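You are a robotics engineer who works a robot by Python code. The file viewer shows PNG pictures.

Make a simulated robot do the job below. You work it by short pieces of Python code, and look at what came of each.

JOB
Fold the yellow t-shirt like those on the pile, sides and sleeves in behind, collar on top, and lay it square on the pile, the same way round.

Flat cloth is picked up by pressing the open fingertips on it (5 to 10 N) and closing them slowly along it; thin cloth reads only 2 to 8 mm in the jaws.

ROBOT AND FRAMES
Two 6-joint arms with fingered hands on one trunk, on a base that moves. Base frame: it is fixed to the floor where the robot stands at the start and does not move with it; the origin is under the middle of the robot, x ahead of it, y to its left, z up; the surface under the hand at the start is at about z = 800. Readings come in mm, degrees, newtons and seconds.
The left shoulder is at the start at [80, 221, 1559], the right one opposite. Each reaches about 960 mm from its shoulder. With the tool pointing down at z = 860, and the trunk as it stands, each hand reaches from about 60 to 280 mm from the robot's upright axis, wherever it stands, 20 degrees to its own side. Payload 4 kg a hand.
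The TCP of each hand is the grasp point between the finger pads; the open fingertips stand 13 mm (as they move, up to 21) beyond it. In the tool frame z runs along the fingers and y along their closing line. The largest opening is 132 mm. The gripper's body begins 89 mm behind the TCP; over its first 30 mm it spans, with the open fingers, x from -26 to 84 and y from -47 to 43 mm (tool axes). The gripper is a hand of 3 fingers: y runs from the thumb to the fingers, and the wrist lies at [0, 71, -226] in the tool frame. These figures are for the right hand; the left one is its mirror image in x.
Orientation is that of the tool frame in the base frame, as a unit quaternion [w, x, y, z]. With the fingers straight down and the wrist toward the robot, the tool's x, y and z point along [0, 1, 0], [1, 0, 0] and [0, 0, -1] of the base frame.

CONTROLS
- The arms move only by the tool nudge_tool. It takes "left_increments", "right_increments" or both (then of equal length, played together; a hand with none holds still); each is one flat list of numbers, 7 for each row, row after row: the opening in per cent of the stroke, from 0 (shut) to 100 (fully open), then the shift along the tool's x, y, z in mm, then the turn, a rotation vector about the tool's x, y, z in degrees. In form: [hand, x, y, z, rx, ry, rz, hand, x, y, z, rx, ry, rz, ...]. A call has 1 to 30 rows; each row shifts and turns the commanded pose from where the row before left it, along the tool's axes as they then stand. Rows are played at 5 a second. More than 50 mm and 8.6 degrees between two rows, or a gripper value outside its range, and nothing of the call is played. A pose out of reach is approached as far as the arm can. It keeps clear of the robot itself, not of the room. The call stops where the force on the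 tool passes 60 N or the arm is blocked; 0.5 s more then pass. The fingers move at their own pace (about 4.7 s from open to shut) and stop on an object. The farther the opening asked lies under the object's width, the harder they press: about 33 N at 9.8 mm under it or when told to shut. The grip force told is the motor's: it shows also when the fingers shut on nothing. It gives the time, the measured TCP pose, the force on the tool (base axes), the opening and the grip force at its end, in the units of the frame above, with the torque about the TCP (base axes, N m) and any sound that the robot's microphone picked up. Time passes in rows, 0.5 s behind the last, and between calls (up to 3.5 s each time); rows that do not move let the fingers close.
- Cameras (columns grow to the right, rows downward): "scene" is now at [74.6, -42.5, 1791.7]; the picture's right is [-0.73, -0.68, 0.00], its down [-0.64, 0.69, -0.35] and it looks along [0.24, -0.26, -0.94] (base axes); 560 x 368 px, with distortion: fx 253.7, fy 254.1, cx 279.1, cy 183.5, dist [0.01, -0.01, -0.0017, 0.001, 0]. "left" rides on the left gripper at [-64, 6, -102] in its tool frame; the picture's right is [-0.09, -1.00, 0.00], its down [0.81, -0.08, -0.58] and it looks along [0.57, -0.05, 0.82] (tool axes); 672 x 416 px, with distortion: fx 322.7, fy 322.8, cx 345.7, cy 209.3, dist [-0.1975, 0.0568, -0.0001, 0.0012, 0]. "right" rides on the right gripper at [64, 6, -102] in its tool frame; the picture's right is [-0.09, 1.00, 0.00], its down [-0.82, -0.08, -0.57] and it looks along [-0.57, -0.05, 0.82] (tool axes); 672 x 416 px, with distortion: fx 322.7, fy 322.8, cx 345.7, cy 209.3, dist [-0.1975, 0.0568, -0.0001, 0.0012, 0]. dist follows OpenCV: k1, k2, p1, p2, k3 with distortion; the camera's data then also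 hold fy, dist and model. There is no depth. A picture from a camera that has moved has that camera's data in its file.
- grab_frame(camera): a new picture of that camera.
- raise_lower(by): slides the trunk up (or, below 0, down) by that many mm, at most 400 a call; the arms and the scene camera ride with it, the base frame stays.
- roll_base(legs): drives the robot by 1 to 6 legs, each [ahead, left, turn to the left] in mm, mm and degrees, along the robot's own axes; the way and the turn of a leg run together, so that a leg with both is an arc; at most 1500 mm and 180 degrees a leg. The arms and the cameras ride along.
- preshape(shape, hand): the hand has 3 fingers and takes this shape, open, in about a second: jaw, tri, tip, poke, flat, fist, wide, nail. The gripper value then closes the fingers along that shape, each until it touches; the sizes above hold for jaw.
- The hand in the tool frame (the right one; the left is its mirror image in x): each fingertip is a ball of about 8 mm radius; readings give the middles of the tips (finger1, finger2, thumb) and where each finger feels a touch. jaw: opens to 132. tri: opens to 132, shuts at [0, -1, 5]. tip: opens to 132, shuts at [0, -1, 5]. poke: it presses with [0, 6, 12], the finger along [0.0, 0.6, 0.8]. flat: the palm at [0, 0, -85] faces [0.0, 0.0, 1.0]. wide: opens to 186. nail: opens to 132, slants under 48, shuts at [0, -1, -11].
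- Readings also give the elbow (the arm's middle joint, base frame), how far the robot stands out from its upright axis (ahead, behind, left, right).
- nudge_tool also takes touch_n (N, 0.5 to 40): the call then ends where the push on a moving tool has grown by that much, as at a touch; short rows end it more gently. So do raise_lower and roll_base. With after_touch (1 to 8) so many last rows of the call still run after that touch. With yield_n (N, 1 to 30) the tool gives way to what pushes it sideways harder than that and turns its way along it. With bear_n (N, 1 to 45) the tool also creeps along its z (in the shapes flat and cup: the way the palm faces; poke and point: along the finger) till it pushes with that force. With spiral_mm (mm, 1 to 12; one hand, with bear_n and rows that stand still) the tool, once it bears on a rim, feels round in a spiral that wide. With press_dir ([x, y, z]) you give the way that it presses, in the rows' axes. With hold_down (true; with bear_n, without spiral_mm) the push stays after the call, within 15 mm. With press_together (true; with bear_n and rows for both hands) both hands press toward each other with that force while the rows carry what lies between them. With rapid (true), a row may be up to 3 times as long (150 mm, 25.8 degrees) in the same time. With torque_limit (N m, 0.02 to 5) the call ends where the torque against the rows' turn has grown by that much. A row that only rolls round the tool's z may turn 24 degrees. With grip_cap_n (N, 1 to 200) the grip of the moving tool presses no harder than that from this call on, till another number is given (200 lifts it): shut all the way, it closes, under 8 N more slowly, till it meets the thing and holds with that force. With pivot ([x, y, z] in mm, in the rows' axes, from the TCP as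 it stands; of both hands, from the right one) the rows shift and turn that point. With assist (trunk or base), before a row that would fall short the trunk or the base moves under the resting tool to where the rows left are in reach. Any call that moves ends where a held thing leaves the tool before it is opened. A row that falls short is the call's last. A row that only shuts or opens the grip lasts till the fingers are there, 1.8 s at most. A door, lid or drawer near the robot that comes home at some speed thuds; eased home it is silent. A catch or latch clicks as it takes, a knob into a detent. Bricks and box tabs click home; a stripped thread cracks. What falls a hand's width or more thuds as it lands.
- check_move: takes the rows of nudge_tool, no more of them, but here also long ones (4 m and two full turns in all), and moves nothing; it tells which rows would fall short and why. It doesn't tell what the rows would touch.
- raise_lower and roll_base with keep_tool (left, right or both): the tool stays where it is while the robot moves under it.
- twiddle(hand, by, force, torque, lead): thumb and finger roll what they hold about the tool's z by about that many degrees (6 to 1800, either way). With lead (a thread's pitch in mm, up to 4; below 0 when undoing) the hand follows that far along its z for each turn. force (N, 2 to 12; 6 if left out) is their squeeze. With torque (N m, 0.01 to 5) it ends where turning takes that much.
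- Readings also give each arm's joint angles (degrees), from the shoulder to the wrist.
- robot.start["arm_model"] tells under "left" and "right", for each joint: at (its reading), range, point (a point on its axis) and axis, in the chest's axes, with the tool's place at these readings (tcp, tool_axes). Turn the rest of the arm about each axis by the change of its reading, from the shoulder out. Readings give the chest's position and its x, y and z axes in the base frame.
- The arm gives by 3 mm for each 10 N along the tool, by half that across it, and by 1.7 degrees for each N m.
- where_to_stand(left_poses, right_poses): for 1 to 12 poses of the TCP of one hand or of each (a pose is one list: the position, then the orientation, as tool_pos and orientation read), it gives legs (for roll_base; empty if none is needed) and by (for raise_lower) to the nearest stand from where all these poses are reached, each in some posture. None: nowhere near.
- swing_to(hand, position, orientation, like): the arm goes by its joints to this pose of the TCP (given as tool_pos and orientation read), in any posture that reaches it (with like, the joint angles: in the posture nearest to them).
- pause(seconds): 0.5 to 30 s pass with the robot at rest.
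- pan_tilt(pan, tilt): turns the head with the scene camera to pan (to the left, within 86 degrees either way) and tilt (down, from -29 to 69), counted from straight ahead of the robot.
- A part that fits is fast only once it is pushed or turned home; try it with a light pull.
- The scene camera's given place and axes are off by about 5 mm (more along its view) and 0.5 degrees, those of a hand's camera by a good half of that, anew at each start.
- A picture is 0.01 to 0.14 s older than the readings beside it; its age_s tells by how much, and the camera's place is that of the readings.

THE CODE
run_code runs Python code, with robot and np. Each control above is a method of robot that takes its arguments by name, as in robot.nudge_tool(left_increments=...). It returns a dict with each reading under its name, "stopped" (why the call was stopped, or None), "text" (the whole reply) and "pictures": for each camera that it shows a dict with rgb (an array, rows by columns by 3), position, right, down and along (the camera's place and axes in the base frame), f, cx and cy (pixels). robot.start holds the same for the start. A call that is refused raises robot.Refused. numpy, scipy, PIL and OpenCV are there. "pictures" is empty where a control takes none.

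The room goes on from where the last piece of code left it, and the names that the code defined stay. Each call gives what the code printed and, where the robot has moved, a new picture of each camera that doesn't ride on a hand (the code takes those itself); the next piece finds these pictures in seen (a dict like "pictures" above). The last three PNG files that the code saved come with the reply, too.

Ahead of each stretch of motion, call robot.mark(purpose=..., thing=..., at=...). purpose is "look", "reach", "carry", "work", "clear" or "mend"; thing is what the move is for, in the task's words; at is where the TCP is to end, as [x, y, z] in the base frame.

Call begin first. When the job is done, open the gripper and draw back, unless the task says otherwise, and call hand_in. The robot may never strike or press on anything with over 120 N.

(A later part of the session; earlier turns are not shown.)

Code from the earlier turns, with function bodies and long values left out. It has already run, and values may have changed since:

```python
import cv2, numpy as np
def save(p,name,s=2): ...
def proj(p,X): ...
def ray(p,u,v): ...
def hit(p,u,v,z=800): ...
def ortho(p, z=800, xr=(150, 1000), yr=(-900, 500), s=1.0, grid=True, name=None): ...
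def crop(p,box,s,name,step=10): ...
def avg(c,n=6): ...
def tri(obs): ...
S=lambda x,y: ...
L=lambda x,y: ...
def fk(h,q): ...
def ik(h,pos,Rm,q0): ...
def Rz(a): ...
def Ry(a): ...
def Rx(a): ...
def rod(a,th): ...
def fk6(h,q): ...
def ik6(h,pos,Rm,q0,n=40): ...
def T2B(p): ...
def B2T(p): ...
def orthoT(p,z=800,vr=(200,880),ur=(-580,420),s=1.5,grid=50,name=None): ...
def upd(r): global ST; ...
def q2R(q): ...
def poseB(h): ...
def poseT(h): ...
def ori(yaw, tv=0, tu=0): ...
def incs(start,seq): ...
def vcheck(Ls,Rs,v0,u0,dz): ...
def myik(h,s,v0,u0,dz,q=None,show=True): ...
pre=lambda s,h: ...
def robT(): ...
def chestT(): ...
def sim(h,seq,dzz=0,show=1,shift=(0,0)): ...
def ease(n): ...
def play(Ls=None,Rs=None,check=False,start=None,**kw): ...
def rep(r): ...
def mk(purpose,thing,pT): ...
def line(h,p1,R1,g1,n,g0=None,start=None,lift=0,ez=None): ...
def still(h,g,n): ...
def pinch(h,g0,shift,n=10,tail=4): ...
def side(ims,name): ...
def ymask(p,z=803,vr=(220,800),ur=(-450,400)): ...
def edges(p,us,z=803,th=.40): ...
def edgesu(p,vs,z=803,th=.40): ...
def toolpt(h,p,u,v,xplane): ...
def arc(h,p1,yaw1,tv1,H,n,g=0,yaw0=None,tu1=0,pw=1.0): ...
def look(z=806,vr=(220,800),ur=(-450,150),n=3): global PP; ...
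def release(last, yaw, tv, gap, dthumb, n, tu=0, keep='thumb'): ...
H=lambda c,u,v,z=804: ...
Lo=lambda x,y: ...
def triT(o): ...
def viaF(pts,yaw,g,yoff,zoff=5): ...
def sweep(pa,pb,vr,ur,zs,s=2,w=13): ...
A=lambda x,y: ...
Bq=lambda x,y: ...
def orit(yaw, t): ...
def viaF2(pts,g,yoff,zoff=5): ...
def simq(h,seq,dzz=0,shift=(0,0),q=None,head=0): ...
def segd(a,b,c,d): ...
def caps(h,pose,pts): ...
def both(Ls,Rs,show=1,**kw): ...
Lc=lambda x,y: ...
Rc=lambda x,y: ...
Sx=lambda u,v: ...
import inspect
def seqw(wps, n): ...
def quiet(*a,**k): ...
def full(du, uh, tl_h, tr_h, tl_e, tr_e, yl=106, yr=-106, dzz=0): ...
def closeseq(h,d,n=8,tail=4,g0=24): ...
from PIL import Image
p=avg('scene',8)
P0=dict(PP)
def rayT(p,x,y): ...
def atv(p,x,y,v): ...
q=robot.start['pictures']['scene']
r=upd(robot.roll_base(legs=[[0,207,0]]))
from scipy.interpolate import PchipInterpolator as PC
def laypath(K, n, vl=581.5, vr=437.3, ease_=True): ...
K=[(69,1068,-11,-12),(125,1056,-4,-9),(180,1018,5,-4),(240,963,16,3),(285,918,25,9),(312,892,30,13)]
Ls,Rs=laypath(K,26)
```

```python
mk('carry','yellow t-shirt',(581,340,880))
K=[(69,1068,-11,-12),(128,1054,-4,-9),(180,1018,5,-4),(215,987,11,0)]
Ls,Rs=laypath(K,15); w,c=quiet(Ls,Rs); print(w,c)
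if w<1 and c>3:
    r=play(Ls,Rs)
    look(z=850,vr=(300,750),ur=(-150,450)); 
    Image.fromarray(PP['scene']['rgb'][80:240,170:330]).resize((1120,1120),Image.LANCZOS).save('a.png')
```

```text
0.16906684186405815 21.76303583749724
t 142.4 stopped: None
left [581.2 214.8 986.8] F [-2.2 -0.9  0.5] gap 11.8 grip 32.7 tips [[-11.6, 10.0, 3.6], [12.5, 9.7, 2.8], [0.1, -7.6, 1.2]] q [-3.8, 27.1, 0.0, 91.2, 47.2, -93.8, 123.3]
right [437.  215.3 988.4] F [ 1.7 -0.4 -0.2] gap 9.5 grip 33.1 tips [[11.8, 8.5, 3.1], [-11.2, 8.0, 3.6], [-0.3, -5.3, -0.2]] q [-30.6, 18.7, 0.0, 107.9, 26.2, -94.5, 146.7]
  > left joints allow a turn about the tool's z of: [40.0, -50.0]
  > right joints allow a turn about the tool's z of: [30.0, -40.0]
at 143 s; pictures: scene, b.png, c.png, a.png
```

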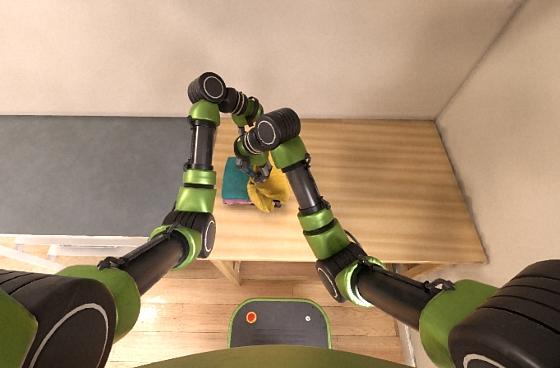

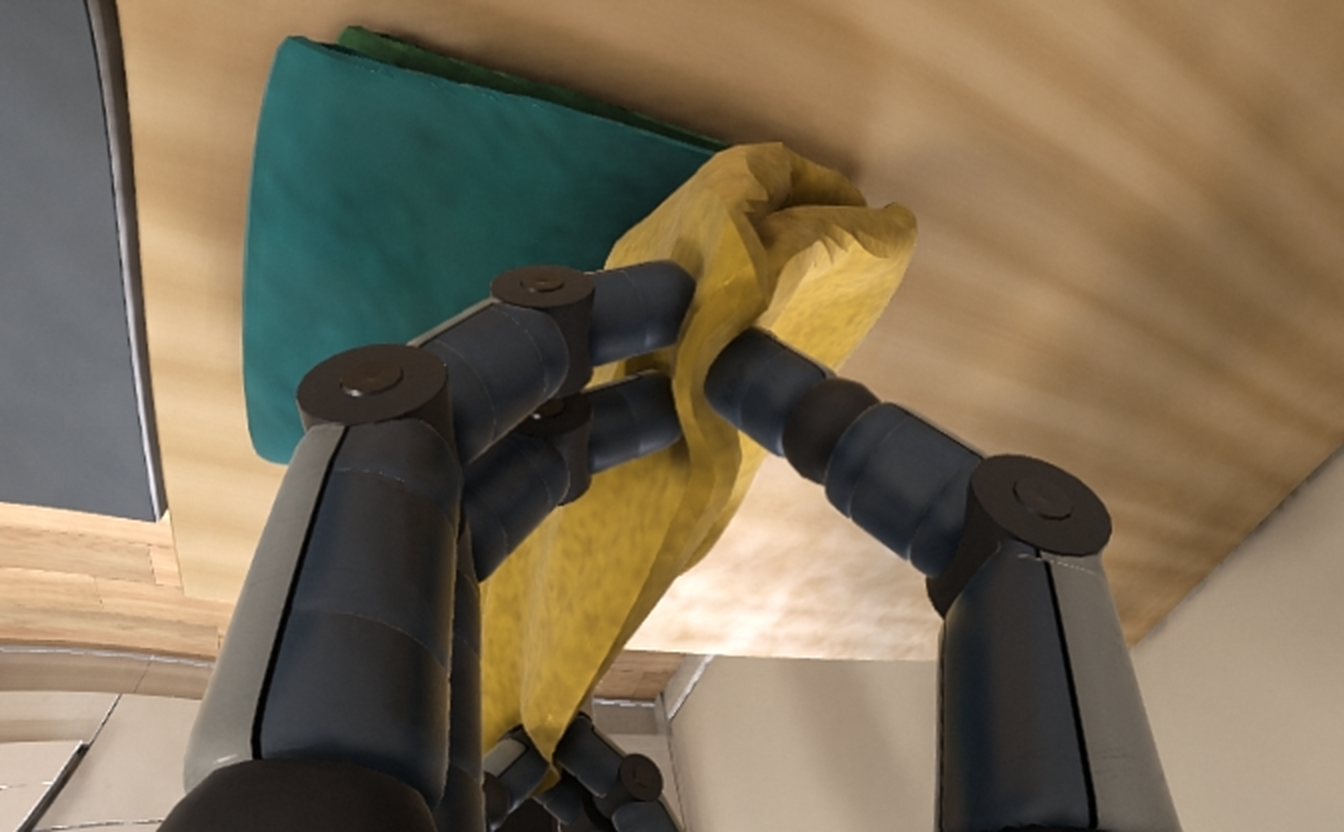

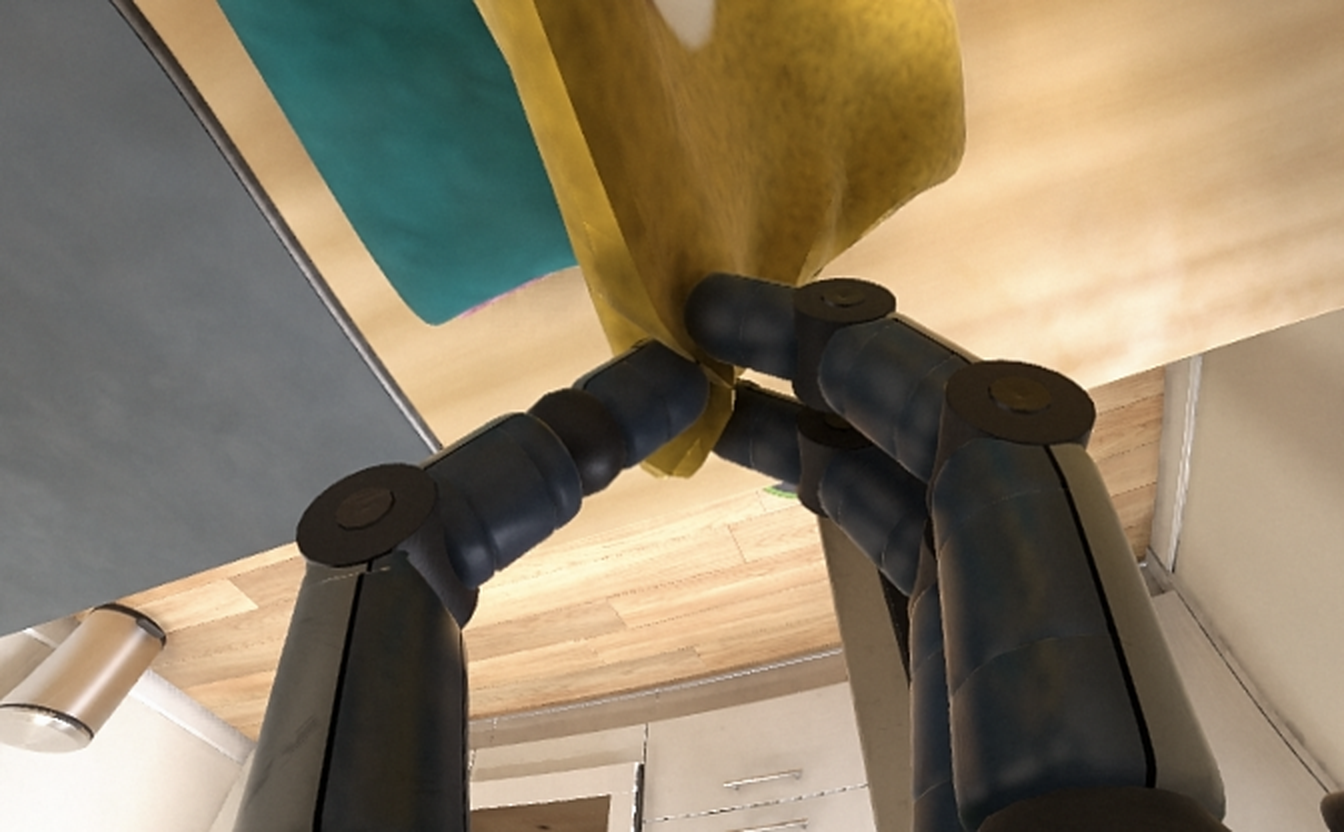

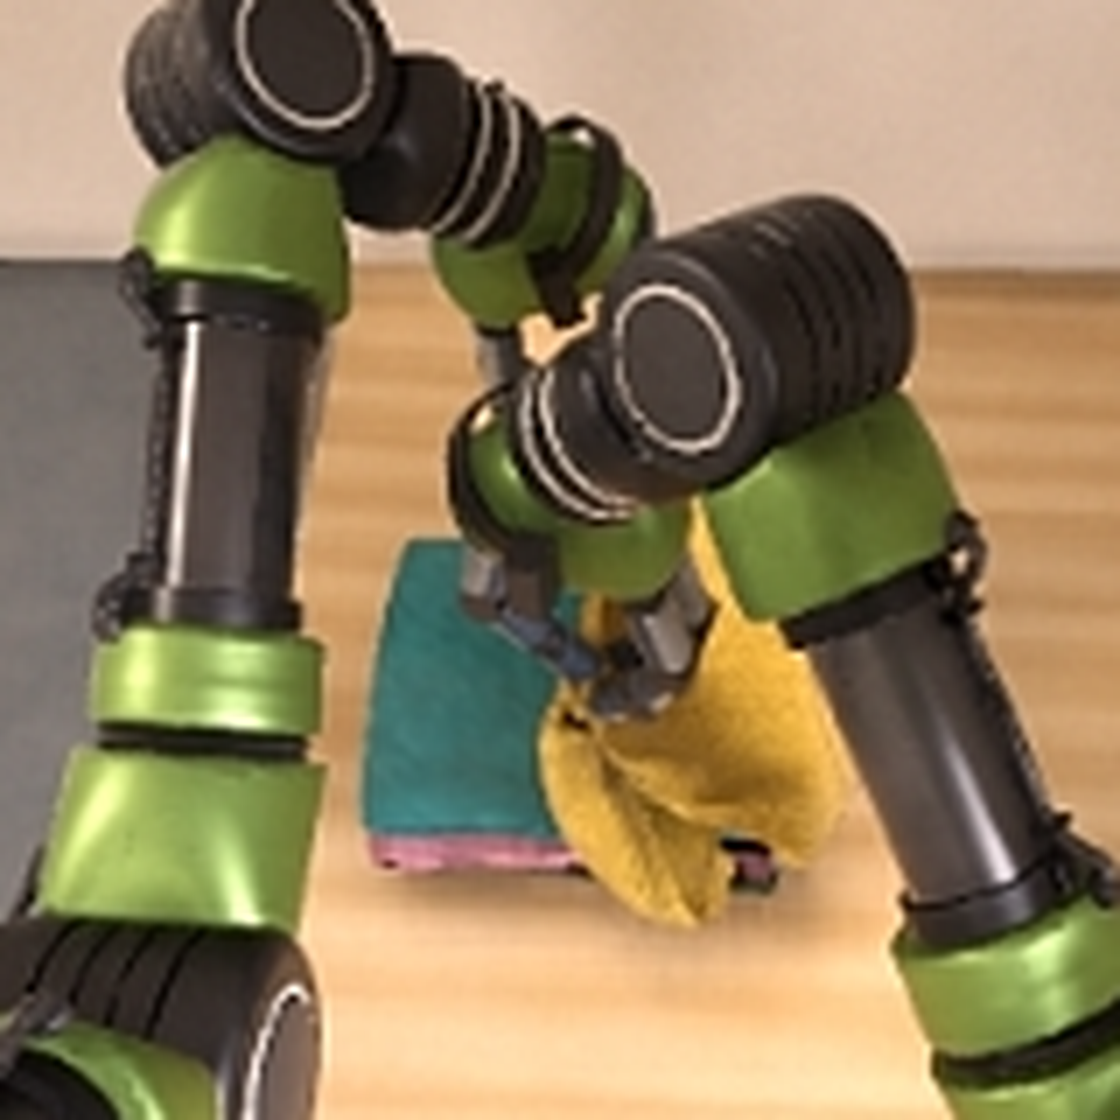

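```python
p=avg('scene',8); P1=dict(PP); P1['scene']=p
orthoT(p,z=850,vr=(350,680),ur=(50,400),s=3,grid=25,name='a.png')
orthoT(PP['left'],z=855,vr=(350,680),ur=(50,400),s=3,grid=25,name='b.png')
orthoT(PP['right'],z=865,vr=(350,680),ur=(50,400),s=3,grid=25,name='c.png')
```

```text
at 148 s; pictures: a.png, b.png, c.png
```

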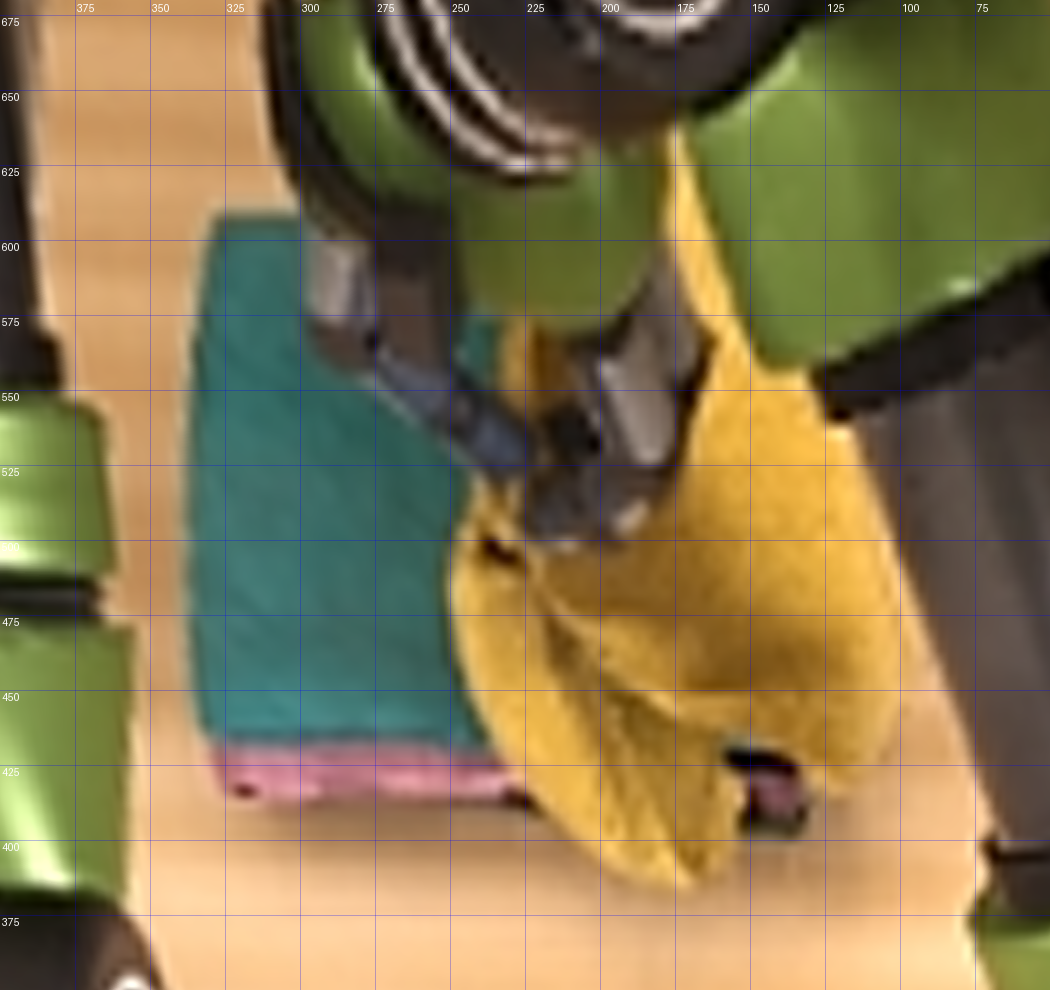

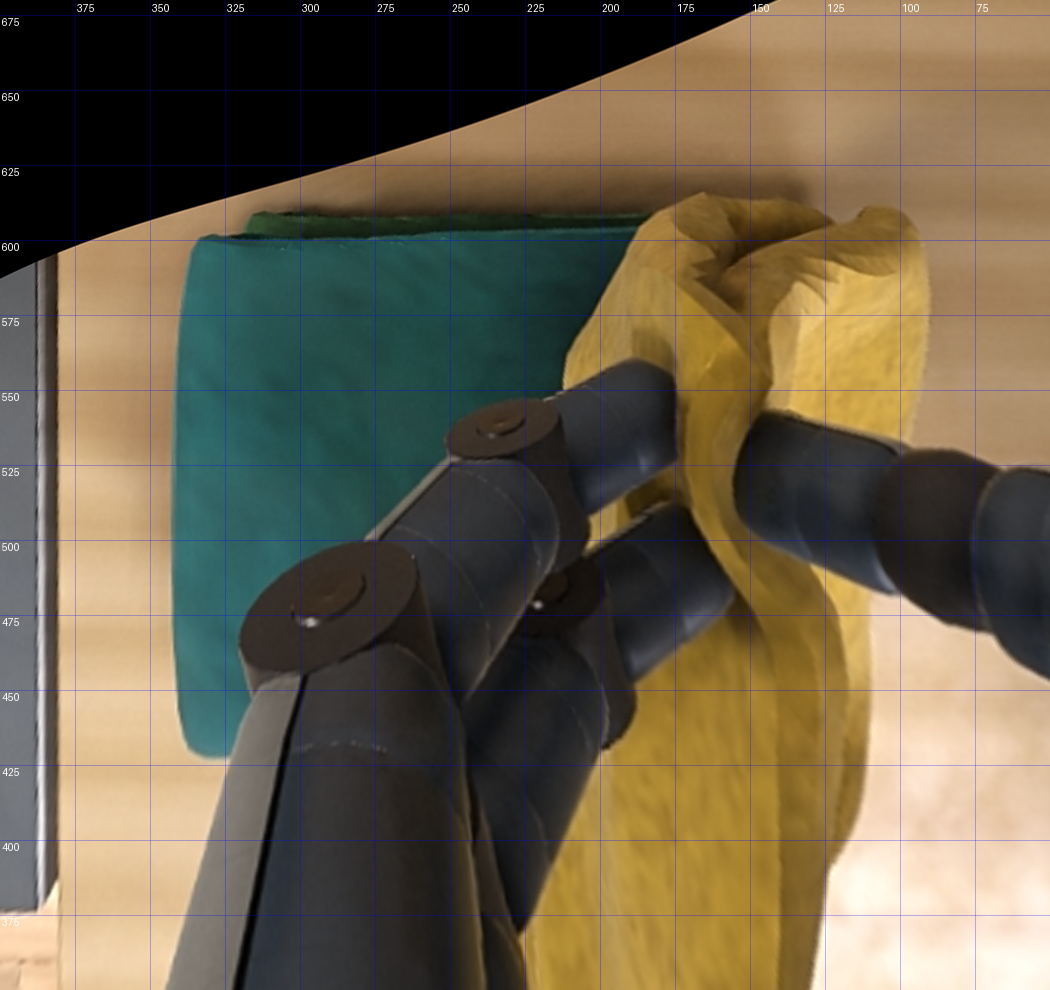

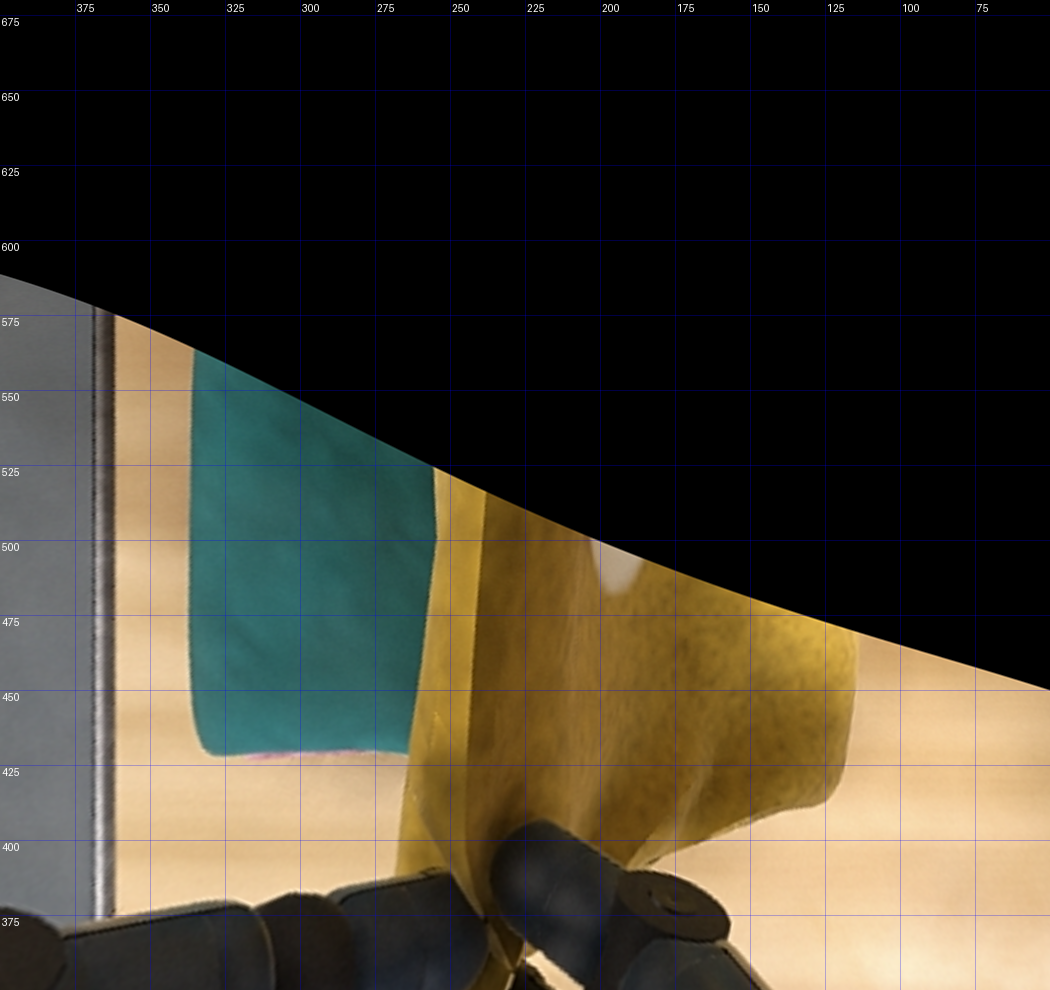

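```python
K=[(215,987,11,0),(252,962,18,4),(295,922,26,10),(324,893,30,14)]
Ls,Rs=laypath(K,14)
n=len(Ls)
for i in range(n):
    d=7*min(1,(i+1)/6); Ls[i][0][0]+=d; Rs[i][0][0]+=d
w,c=quiet(Ls,Rs); print(w,c)
def look2(z=865):
    global PP
    PP={c:avg(c,4) for c in ['scene','left','right']}
    orthoT(PP['scene'],z=z,vr=(350,680),ur=(50,400),s=3,grid=25,name='a.png'); save(PP['left'],'b.png'); save(PP['right'],'c.png')
if w<1 and c>3:
    r=play(Ls,Rs); look2()
```

```text
0.16951847719132007 19.489530059665867
t 151.9 stopped: None
left [588.2 324.2 892.4] F [-2.4 -3.   1.1] gap 11.5 grip 33.0 tips [[-12.0, 8.2, 3.1], [12.6, 9.5, 3.1], [0.1, -7.6, 1.2]] q [14.5, 23.9, 0.0, 72.0, 70.1, -90.7, 95.8]
right [444.3 324.4 893.2] F [ 1.4 -0.2  0.9] gap 9.5 grip 33.4 tips [[11.8, 8.5, 3.1], [-11.6, 9.1, 3.3], [-0.3, -5.3, -0.2]] q [-43.8, 31.9, 0.0, 71.9, 12.5, -81.1, 150.1]
  > left joints allow a turn about the tool's z of: [40.0, -70.0]
  > right joints allow a turn about the tool's z of: [20.0, -90.0]
at 152 s; pictures: scene, a.png, b.png, c.png
```

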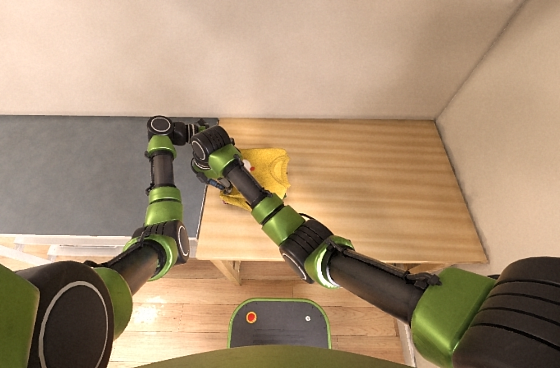

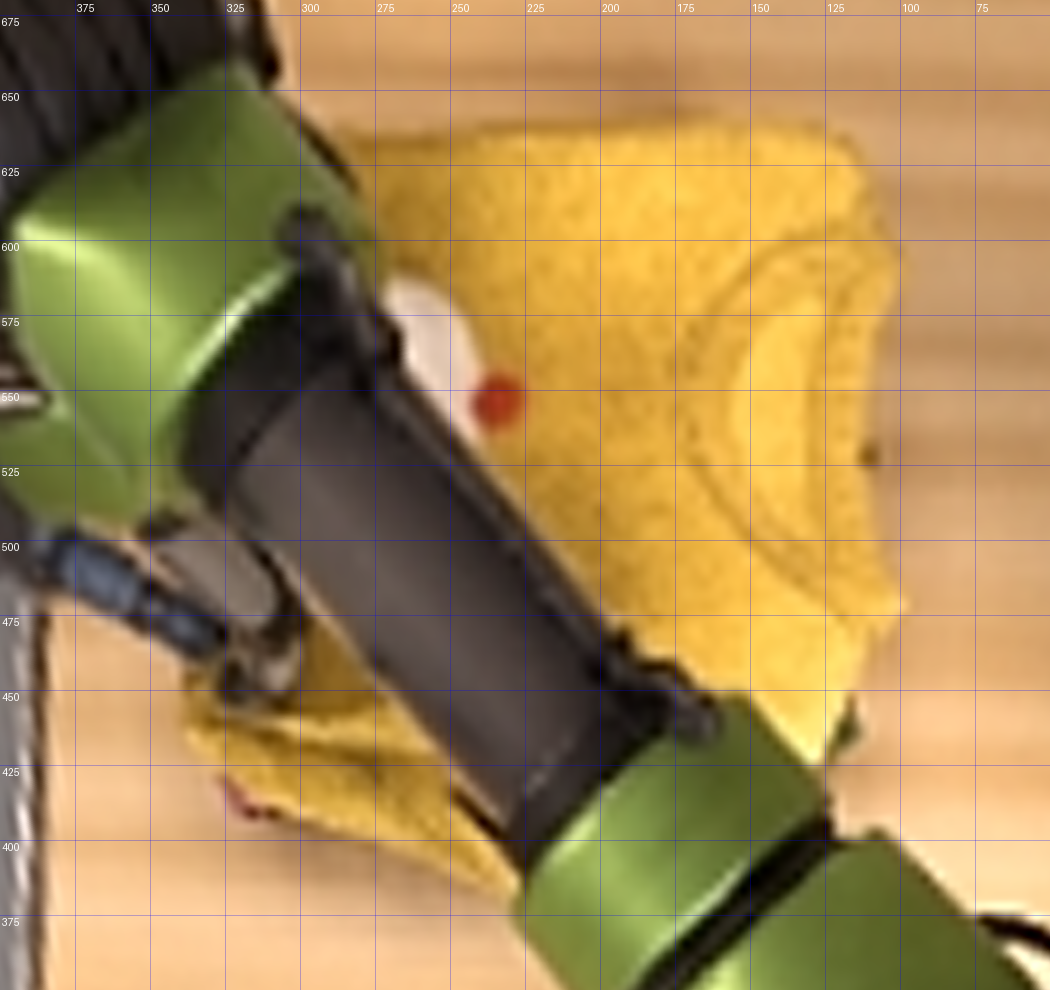

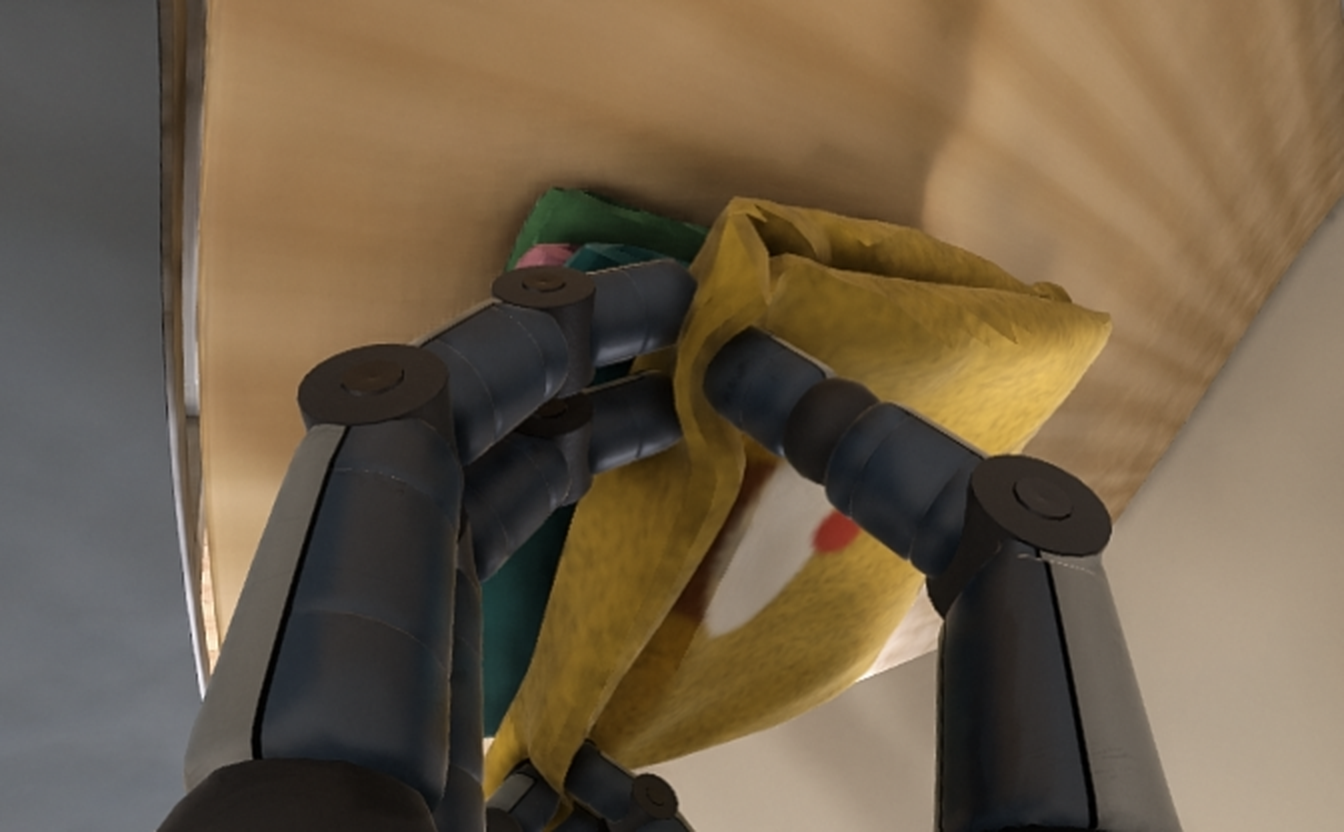

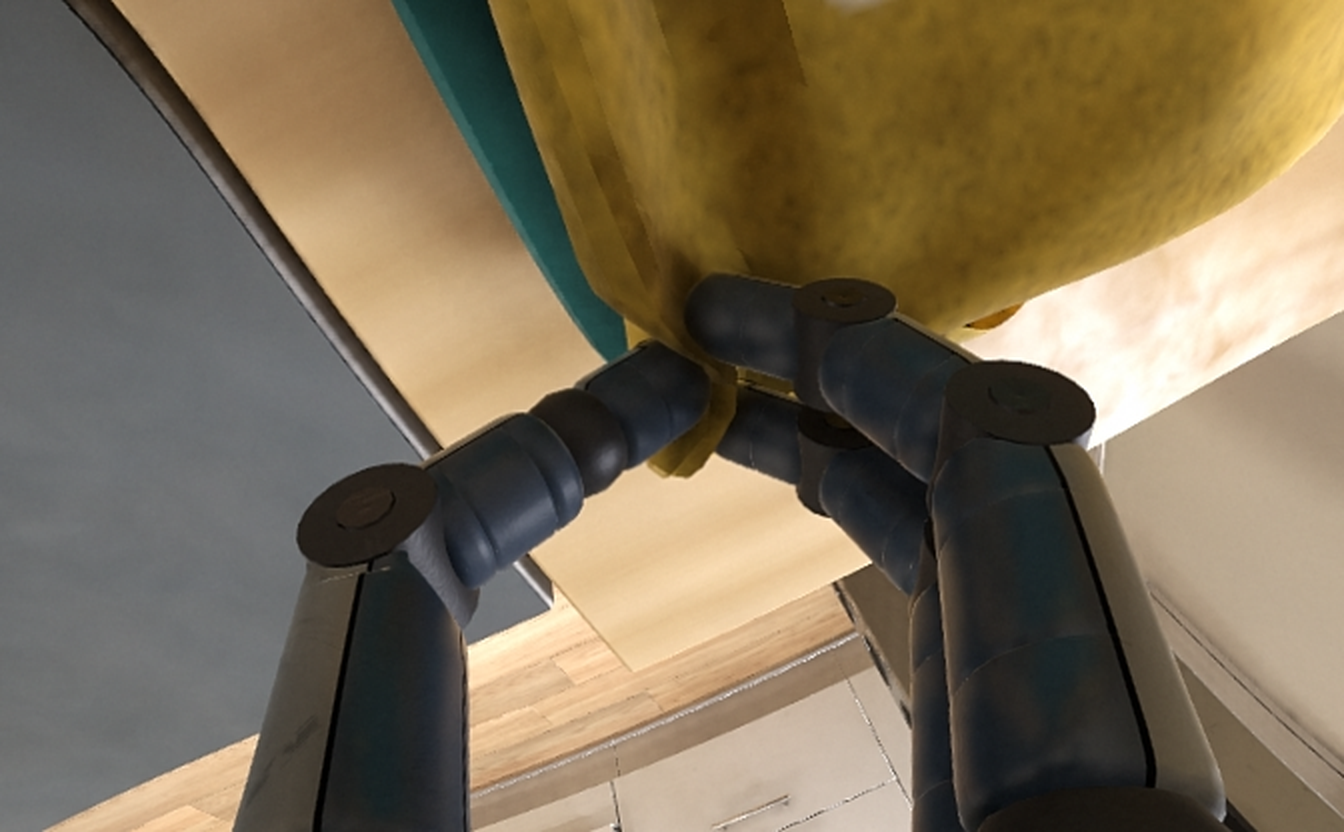

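```python
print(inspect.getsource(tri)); 
def spx(v,u,z,p=None):
    p=p or PP['scene']; return proj(p,T2B([v,u,z])) if 'proj' in globals() else None
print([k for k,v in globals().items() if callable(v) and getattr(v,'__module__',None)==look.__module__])
a=spx(546,234,865); print(a)
P2=dict(PP)
Image.fromarray(PP['scene']['rgb'][130:230,200:310]).resize((1100,1000),Image.LANCZOS).save('a.png')
```

```text
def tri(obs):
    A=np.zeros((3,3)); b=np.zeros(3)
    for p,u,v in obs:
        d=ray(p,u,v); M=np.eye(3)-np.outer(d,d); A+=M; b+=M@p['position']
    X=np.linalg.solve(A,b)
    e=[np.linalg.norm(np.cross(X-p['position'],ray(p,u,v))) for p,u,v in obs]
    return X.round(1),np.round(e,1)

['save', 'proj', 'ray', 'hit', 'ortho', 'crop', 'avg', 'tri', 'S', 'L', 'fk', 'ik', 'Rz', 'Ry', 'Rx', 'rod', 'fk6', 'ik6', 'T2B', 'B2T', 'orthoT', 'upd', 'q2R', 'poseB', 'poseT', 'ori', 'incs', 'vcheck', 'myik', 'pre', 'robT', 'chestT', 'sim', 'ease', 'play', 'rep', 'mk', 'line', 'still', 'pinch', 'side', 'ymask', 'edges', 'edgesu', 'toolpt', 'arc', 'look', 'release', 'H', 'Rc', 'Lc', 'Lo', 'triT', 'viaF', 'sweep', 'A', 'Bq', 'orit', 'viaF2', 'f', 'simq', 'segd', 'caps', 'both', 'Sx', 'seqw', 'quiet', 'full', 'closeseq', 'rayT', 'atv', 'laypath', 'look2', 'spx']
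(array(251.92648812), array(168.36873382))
at 152 s; pictures: a.png
```

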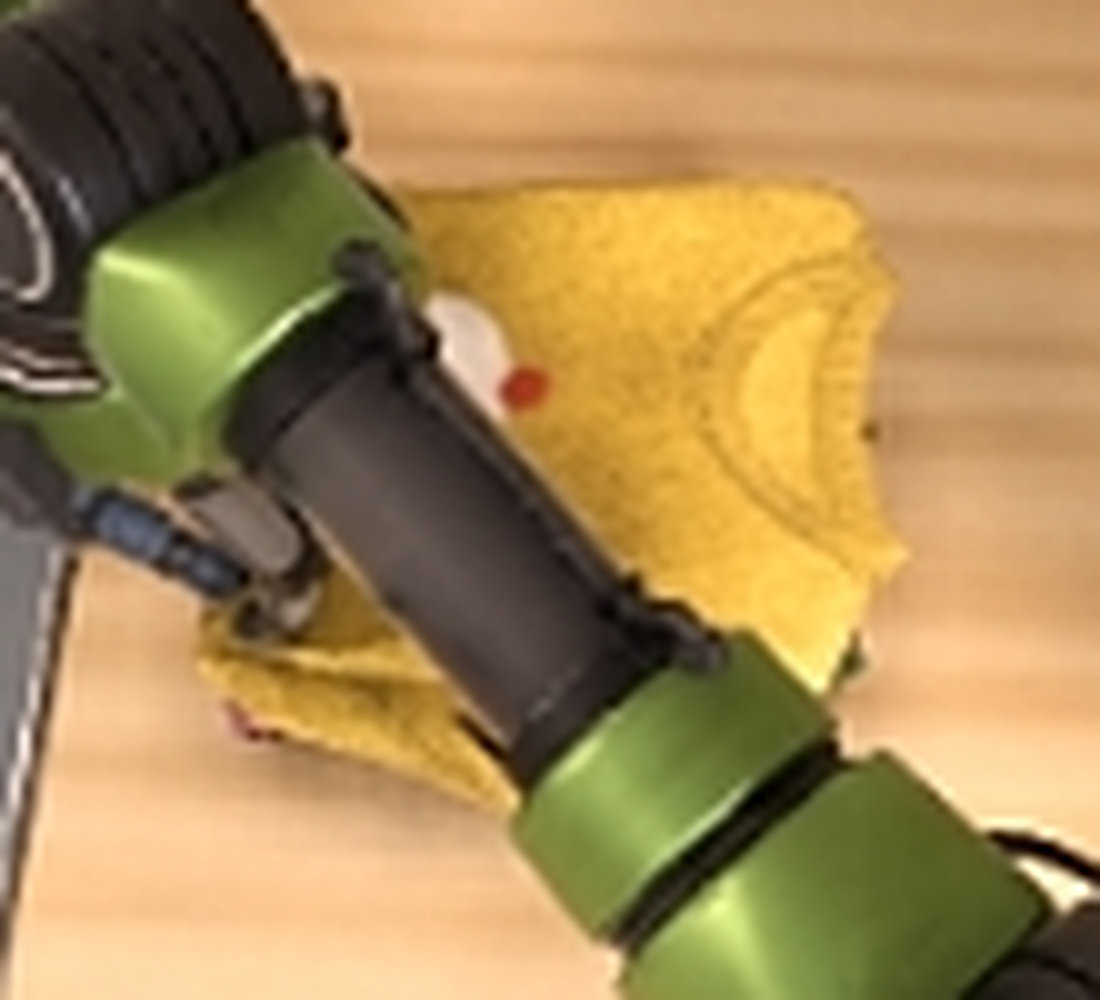

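```python
sc=PP['scene']; o=lambda x,y:(200+x/10-0.5,130+y/10-0.5)
print('dot',triT([(sc,*o(523,388)),(PP['left'],836/2,533/2)]))
print('far shoulder',triT([(sc,*o(845,195)),(PP['left'],1108/2,320/2)]))
for z in (850,860,870,880,890):
    print(z,[B2T(hit(sc,*o(x,y),z)).round(0)[:2].tolist() for x,y in [(905,553),(897,283),(830,692),(600,185),(420,195),(200,660),(510,810),(350,745),(400,660)]])
print('L hem far',[H('left',x,y,860).tolist() for x,y in [(830,210),(920,232),(1000,275),(1060,288)]])
print('L chest far',[H('left',x,y,880).tolist() for x,y in [(790,257),(900,278),(1040,297),(1108,318)]])
print('L fold corner',[H('left',738,197,z).tolist() for z in (875,885,895)])
print('R near',[H('right',x,y,880).tolist() for x,y in [(965,325),(1100,272),(1250,195),(1340,120)]], [H('right',1000,322,z).tolist() for z in (820,840,860)])
```

```text
dot (array([532.6, 234. , 882. ]), array([2.8, 2.8]))
far shoulder (array([621.4, 118.8, 878.6]), array([0.7, 0.7]))
850 [[487.0, 98.0], [603.0, 99.0], [433.0, 125.0], [649.0, 212.0], [644.0, 281.0], [444.0, 341.0], [389.0, 232.0], [412.0, 287.0], [445.0, 273.0]]
860 [[482.0, 99.0], [596.0, 99.0], [428.0, 125.0], [641.0, 211.0], [636.0, 279.0], [439.0, 339.0], [384.0, 230.0], [408.0, 285.0], [440.0, 271.0]]
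870 [[476.0, 99.0], [589.0, 100.0], [423.0, 125.0], [633.0, 210.0], [629.0, 277.0], [434.0, 336.0], [380.0, 229.0], [403.0, 283.0], [434.0, 269.0]]
880 [[470.0, 100.0], [582.0, 100.0], [418.0, 125.0], [626.0, 209.0], [621.0, 275.0], [429.0, 334.0], [376.0, 228.0], [398.0, 281.0], [429.0, 267.0]]
890 [[465.0, 100.0], [575.0, 101.0], [413.0, 125.0], [618.0, 208.0], [613.0, 273.0], [424.0, 331.0], [371.0, 227.0], [394.0, 279.0], [424.0, 266.0]]
L hem far [[622.4, 274.6, 860.0], [624.7, 236.6, 860.0], [620.6, 183.5, 860.0], [624.0, 134.5, 860.0]]
L chest far [[612.6, 300.9, 880.0], [614.1, 263.3, 880.0], [620.6, 189.4, 880.0], [621.8, 125.2, 880.0]]
L fold corner [[620.8, 315.3, 875.0], [622.1, 323.2, 885.0], [623.3, 331.0, 895.0]]
R near [[416.8, 259.6, 880.0], [413.1, 218.7, 880.0], [413.9, 166.0, 880.0], [423.7, 139.9, 880.0]] [[362.4, 210.1, 820.0], [379.2, 223.4, 840.0], [396.1, 236.7, 860.0]]
at 152 s; pictures: none, as the robot has not moved
```

```python
mk('carry','yellow t-shirt',(587,341,878))
Ls=line('left',(587,341,878),orit(106,33),0,6); Rs=line('right',(443,341,878),orit(-106,-17),0,6)
w,c=quiet(Ls,Rs); print(w,c)
if w<1 and c>3:
    r=play(Ls,Rs); look2(878)
```

```text
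0.155094242036116 17.127021005218523
t 153.9 stopped: None
left [586.7 340.5 878.8] F [-2.1 -3.2  3.5] gap 11.5 grip 33.2 tips [[-12.4, 9.7, 4.3], [12.6, 9.5, 3.1], [0.0, -7.5, 0.2]] q [17.2, 24.7, 0.0, 66.7, 73.2, -91.5, 91.0]
right [443.2 341.1 880.9] F [ 2.  -2.1  7.1] gap 9.2 grip 32.8 tips [[11.8, 8.5, 3.1], [-11.6, 9.1, 3.3], [0.0, -5.2, -1.4]] q [-45.4, 35.7, 0.0, 63.4, 10.9, -78.5, 151.6]
  > left joints allow a turn about the tool's z of: [40.0, -70.0]
  > right joints allow a turn about the tool's z of: [20.0, -60.0]
at 155 s; pictures: scene, a.png, b.png, c.png
```

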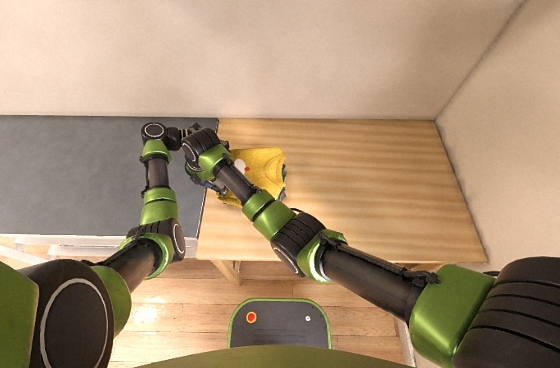

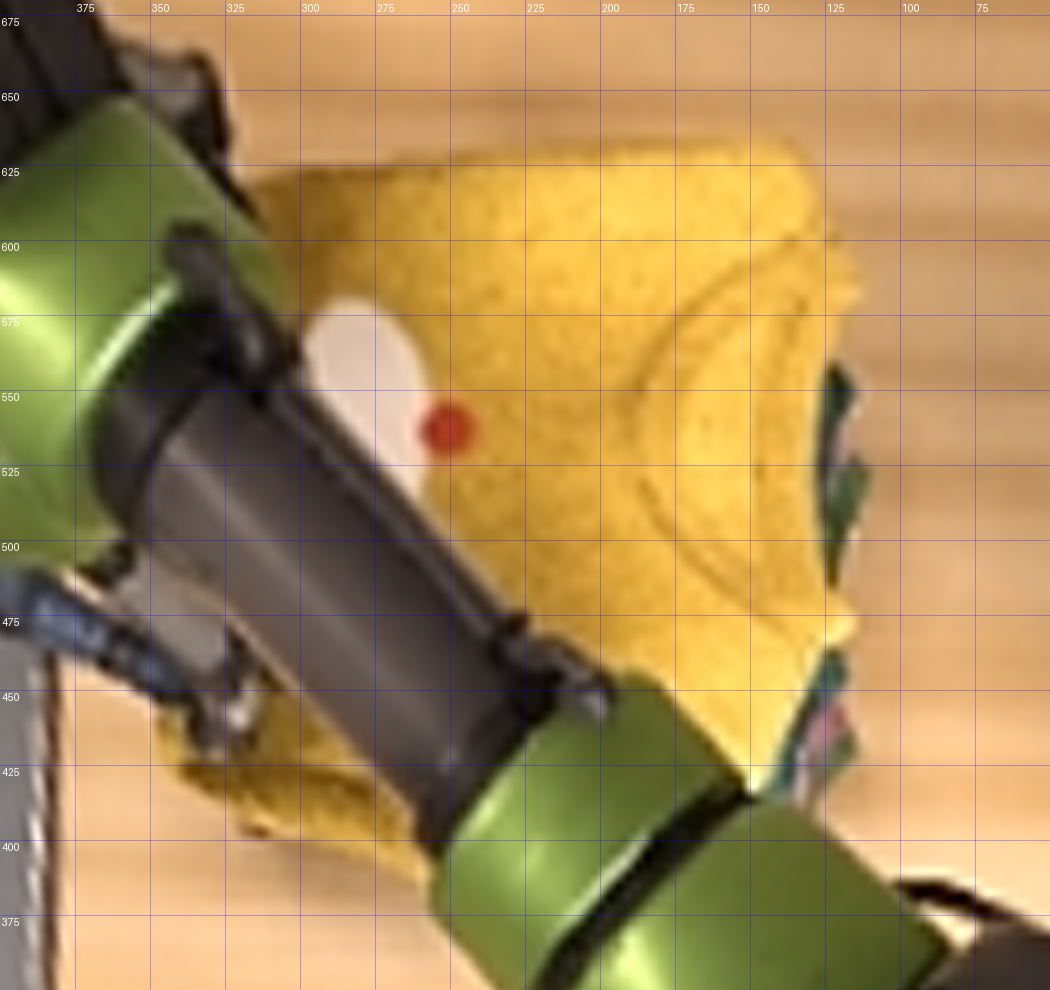

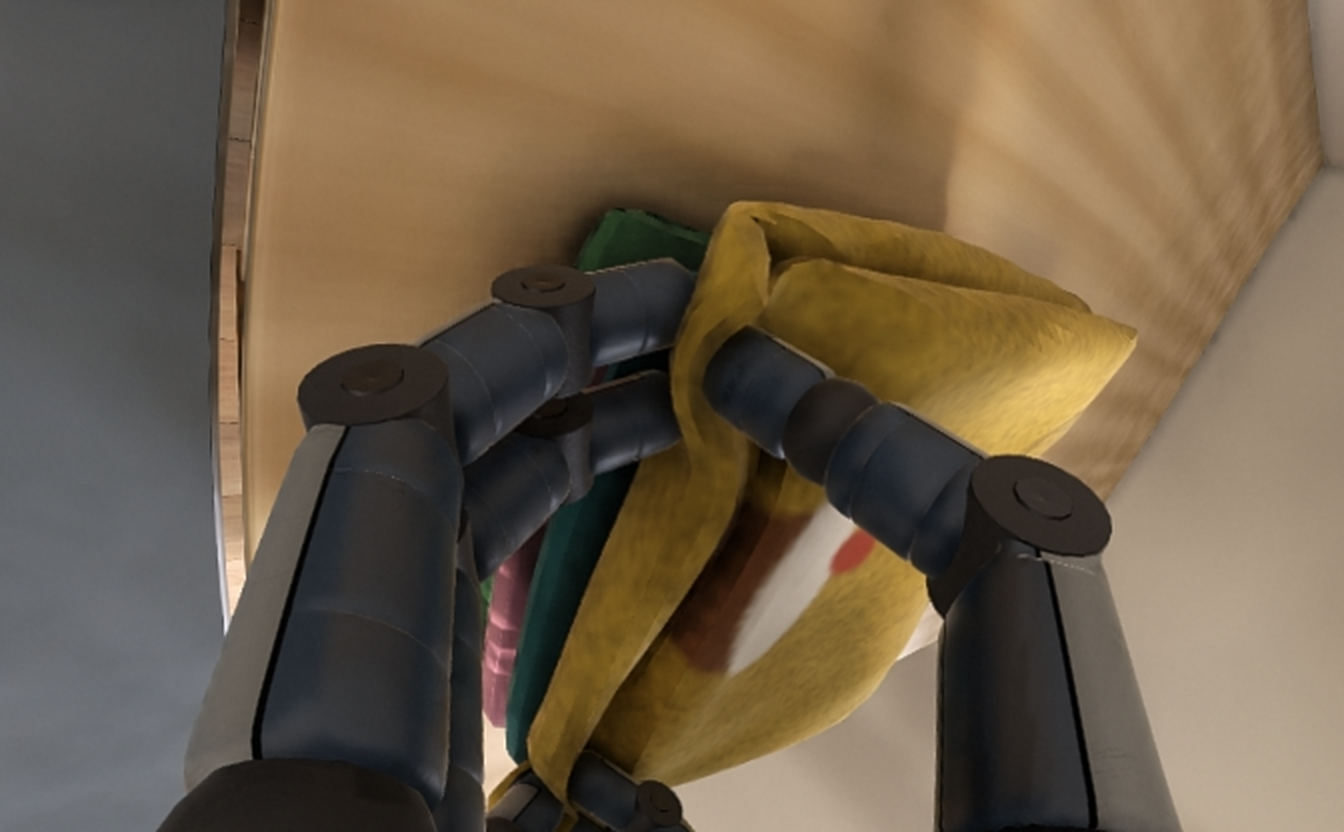

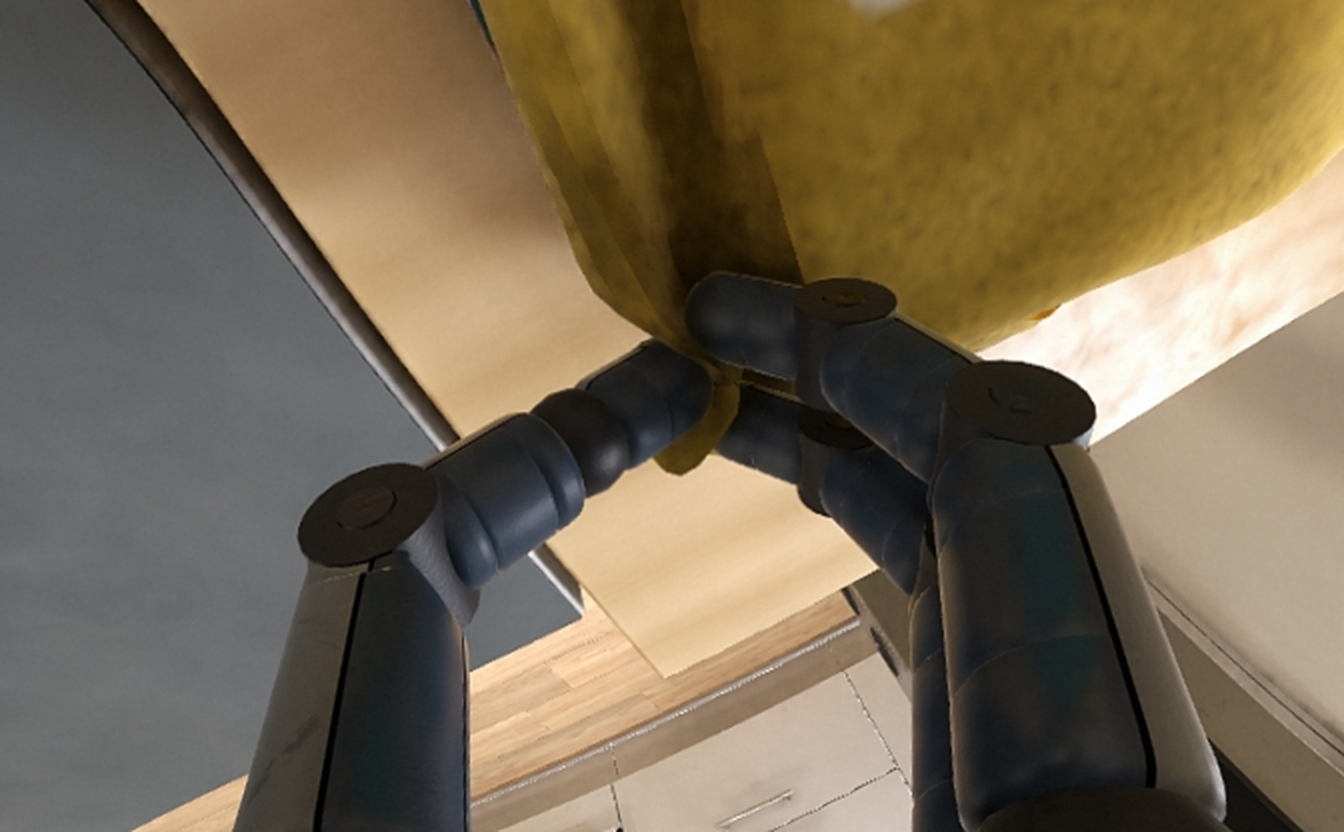

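```python
def rel(h,sg,gap0,gap1,n,rise):
    # sg: +1 moves the TCP toward the fingers' side (thumb kept)
    p,R=poseT(h); out=[]
    for i in range(1,n+1):
        s=i/n; g=gap0+(gap1-gap0)*s
        out.append((p+R[:,1]*sg*(g-gap0)/2*0.8+np.array([0,0,rise*min(1,s*1.6)*(0.55+0.45*s)]),R,g/1.32))
    return out
Ls=rel('left',1,10,48,7,12); Rs=rel('right',-1,9,48,7,12)
for nm,S_ in (('L',Ls),('R',Rs)):
    p,R,g=S_[-1]; print(nm,p.round(0),[(p+R@np.array([0,y*(g*.66+8),5])).round(0).tolist() for y in (1,-1)])
Ls+=line('left',(590,385,965),orit(106,30),36,6,start=Ls[-1][:2],ez=0.8)
Rs+=line('right',(435,365,965),orit(-106,-12),36,6,start=Rs[-1][:2],ez=0.8)
print(both(Ls,Rs,show=3))
```

```text
L [583. 353. 882.] [[576.0, 376.0, 861.0], [591.0, 324.0, 896.0]]
R [447. 355. 888.] [[438.0, 325.0, 893.0], [456.0, 384.0, 874.0]]
0 [586. 342. 879.] [ 18.  25.  66.  73. -91.  91.] 0 | [-45.  37.  62.  11. -78. 151.] 0 clear 17 body/cam umin 44
3 [585. 347. 883.] [ 18.  25.  66.  73. -92.  91.] 0 | [-46.  38.  60.  11. -78. 151.] 0 clear 14 body/cam umin 49
6 [583. 353. 882.] [ 19.  25.  66.  73. -93.  91.] 0 | [-46.  39.  58.  11. -77. 152.] 0 clear 12 body/cam umin 54
9 [587. 369. 930.] [ 20.  27.  73.  72. -96.  98.] 0 | [-46.  38.  68.  12. -83. 153.] 0 clear 28 body/cam umin 51
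12 [590. 385. 965.] [ 21.  29.  76.  71. -99. 102.] 0 | [-47.  37.  74.  13. -86. 154.] 0 clear 34 fore2/body umin 51
(np.float64(0.1738687981436934), np.float64(11.931532267085345))
at 155 s; pictures: none, as the robot has not moved
```

```python
mk('clear','yellow t-shirt',(590,385,965))
r=play(Ls,Rs); look2(878)
```

```text
t 158.2 stopped: None
left [590.8 384.8 964.1] F [-1.1 -2.2 -0.5] gap 46.5 grip 0.0 tips [[-12.7, 31.4, 6.5], [12.2, 31.0, 4.5], [0.4, -33.1, 3.7]] q [20.5, 28.1, 0.0, 77.4, 71.5, -99.3, 102.8]
right [434.8 364.8 962.8] F [ 0.2  0.9 -0.1] gap 47.0 grip 0.0 tips [[11.9, 31.4, 5.6], [-12.0, 31.9, 5.0], [-0.2, -33.0, 4.3]] q [-46.7, 36.8, 0.0, 75.2, 12.5, -86.9, 154.7]
  > left joints allow a turn about the tool's z of: [20.0, -70.0]
  > right joints allow a turn about the tool's z of: [10.0, -80.0]
at 158 s; pictures: scene, a.png, b.png, c.png
```

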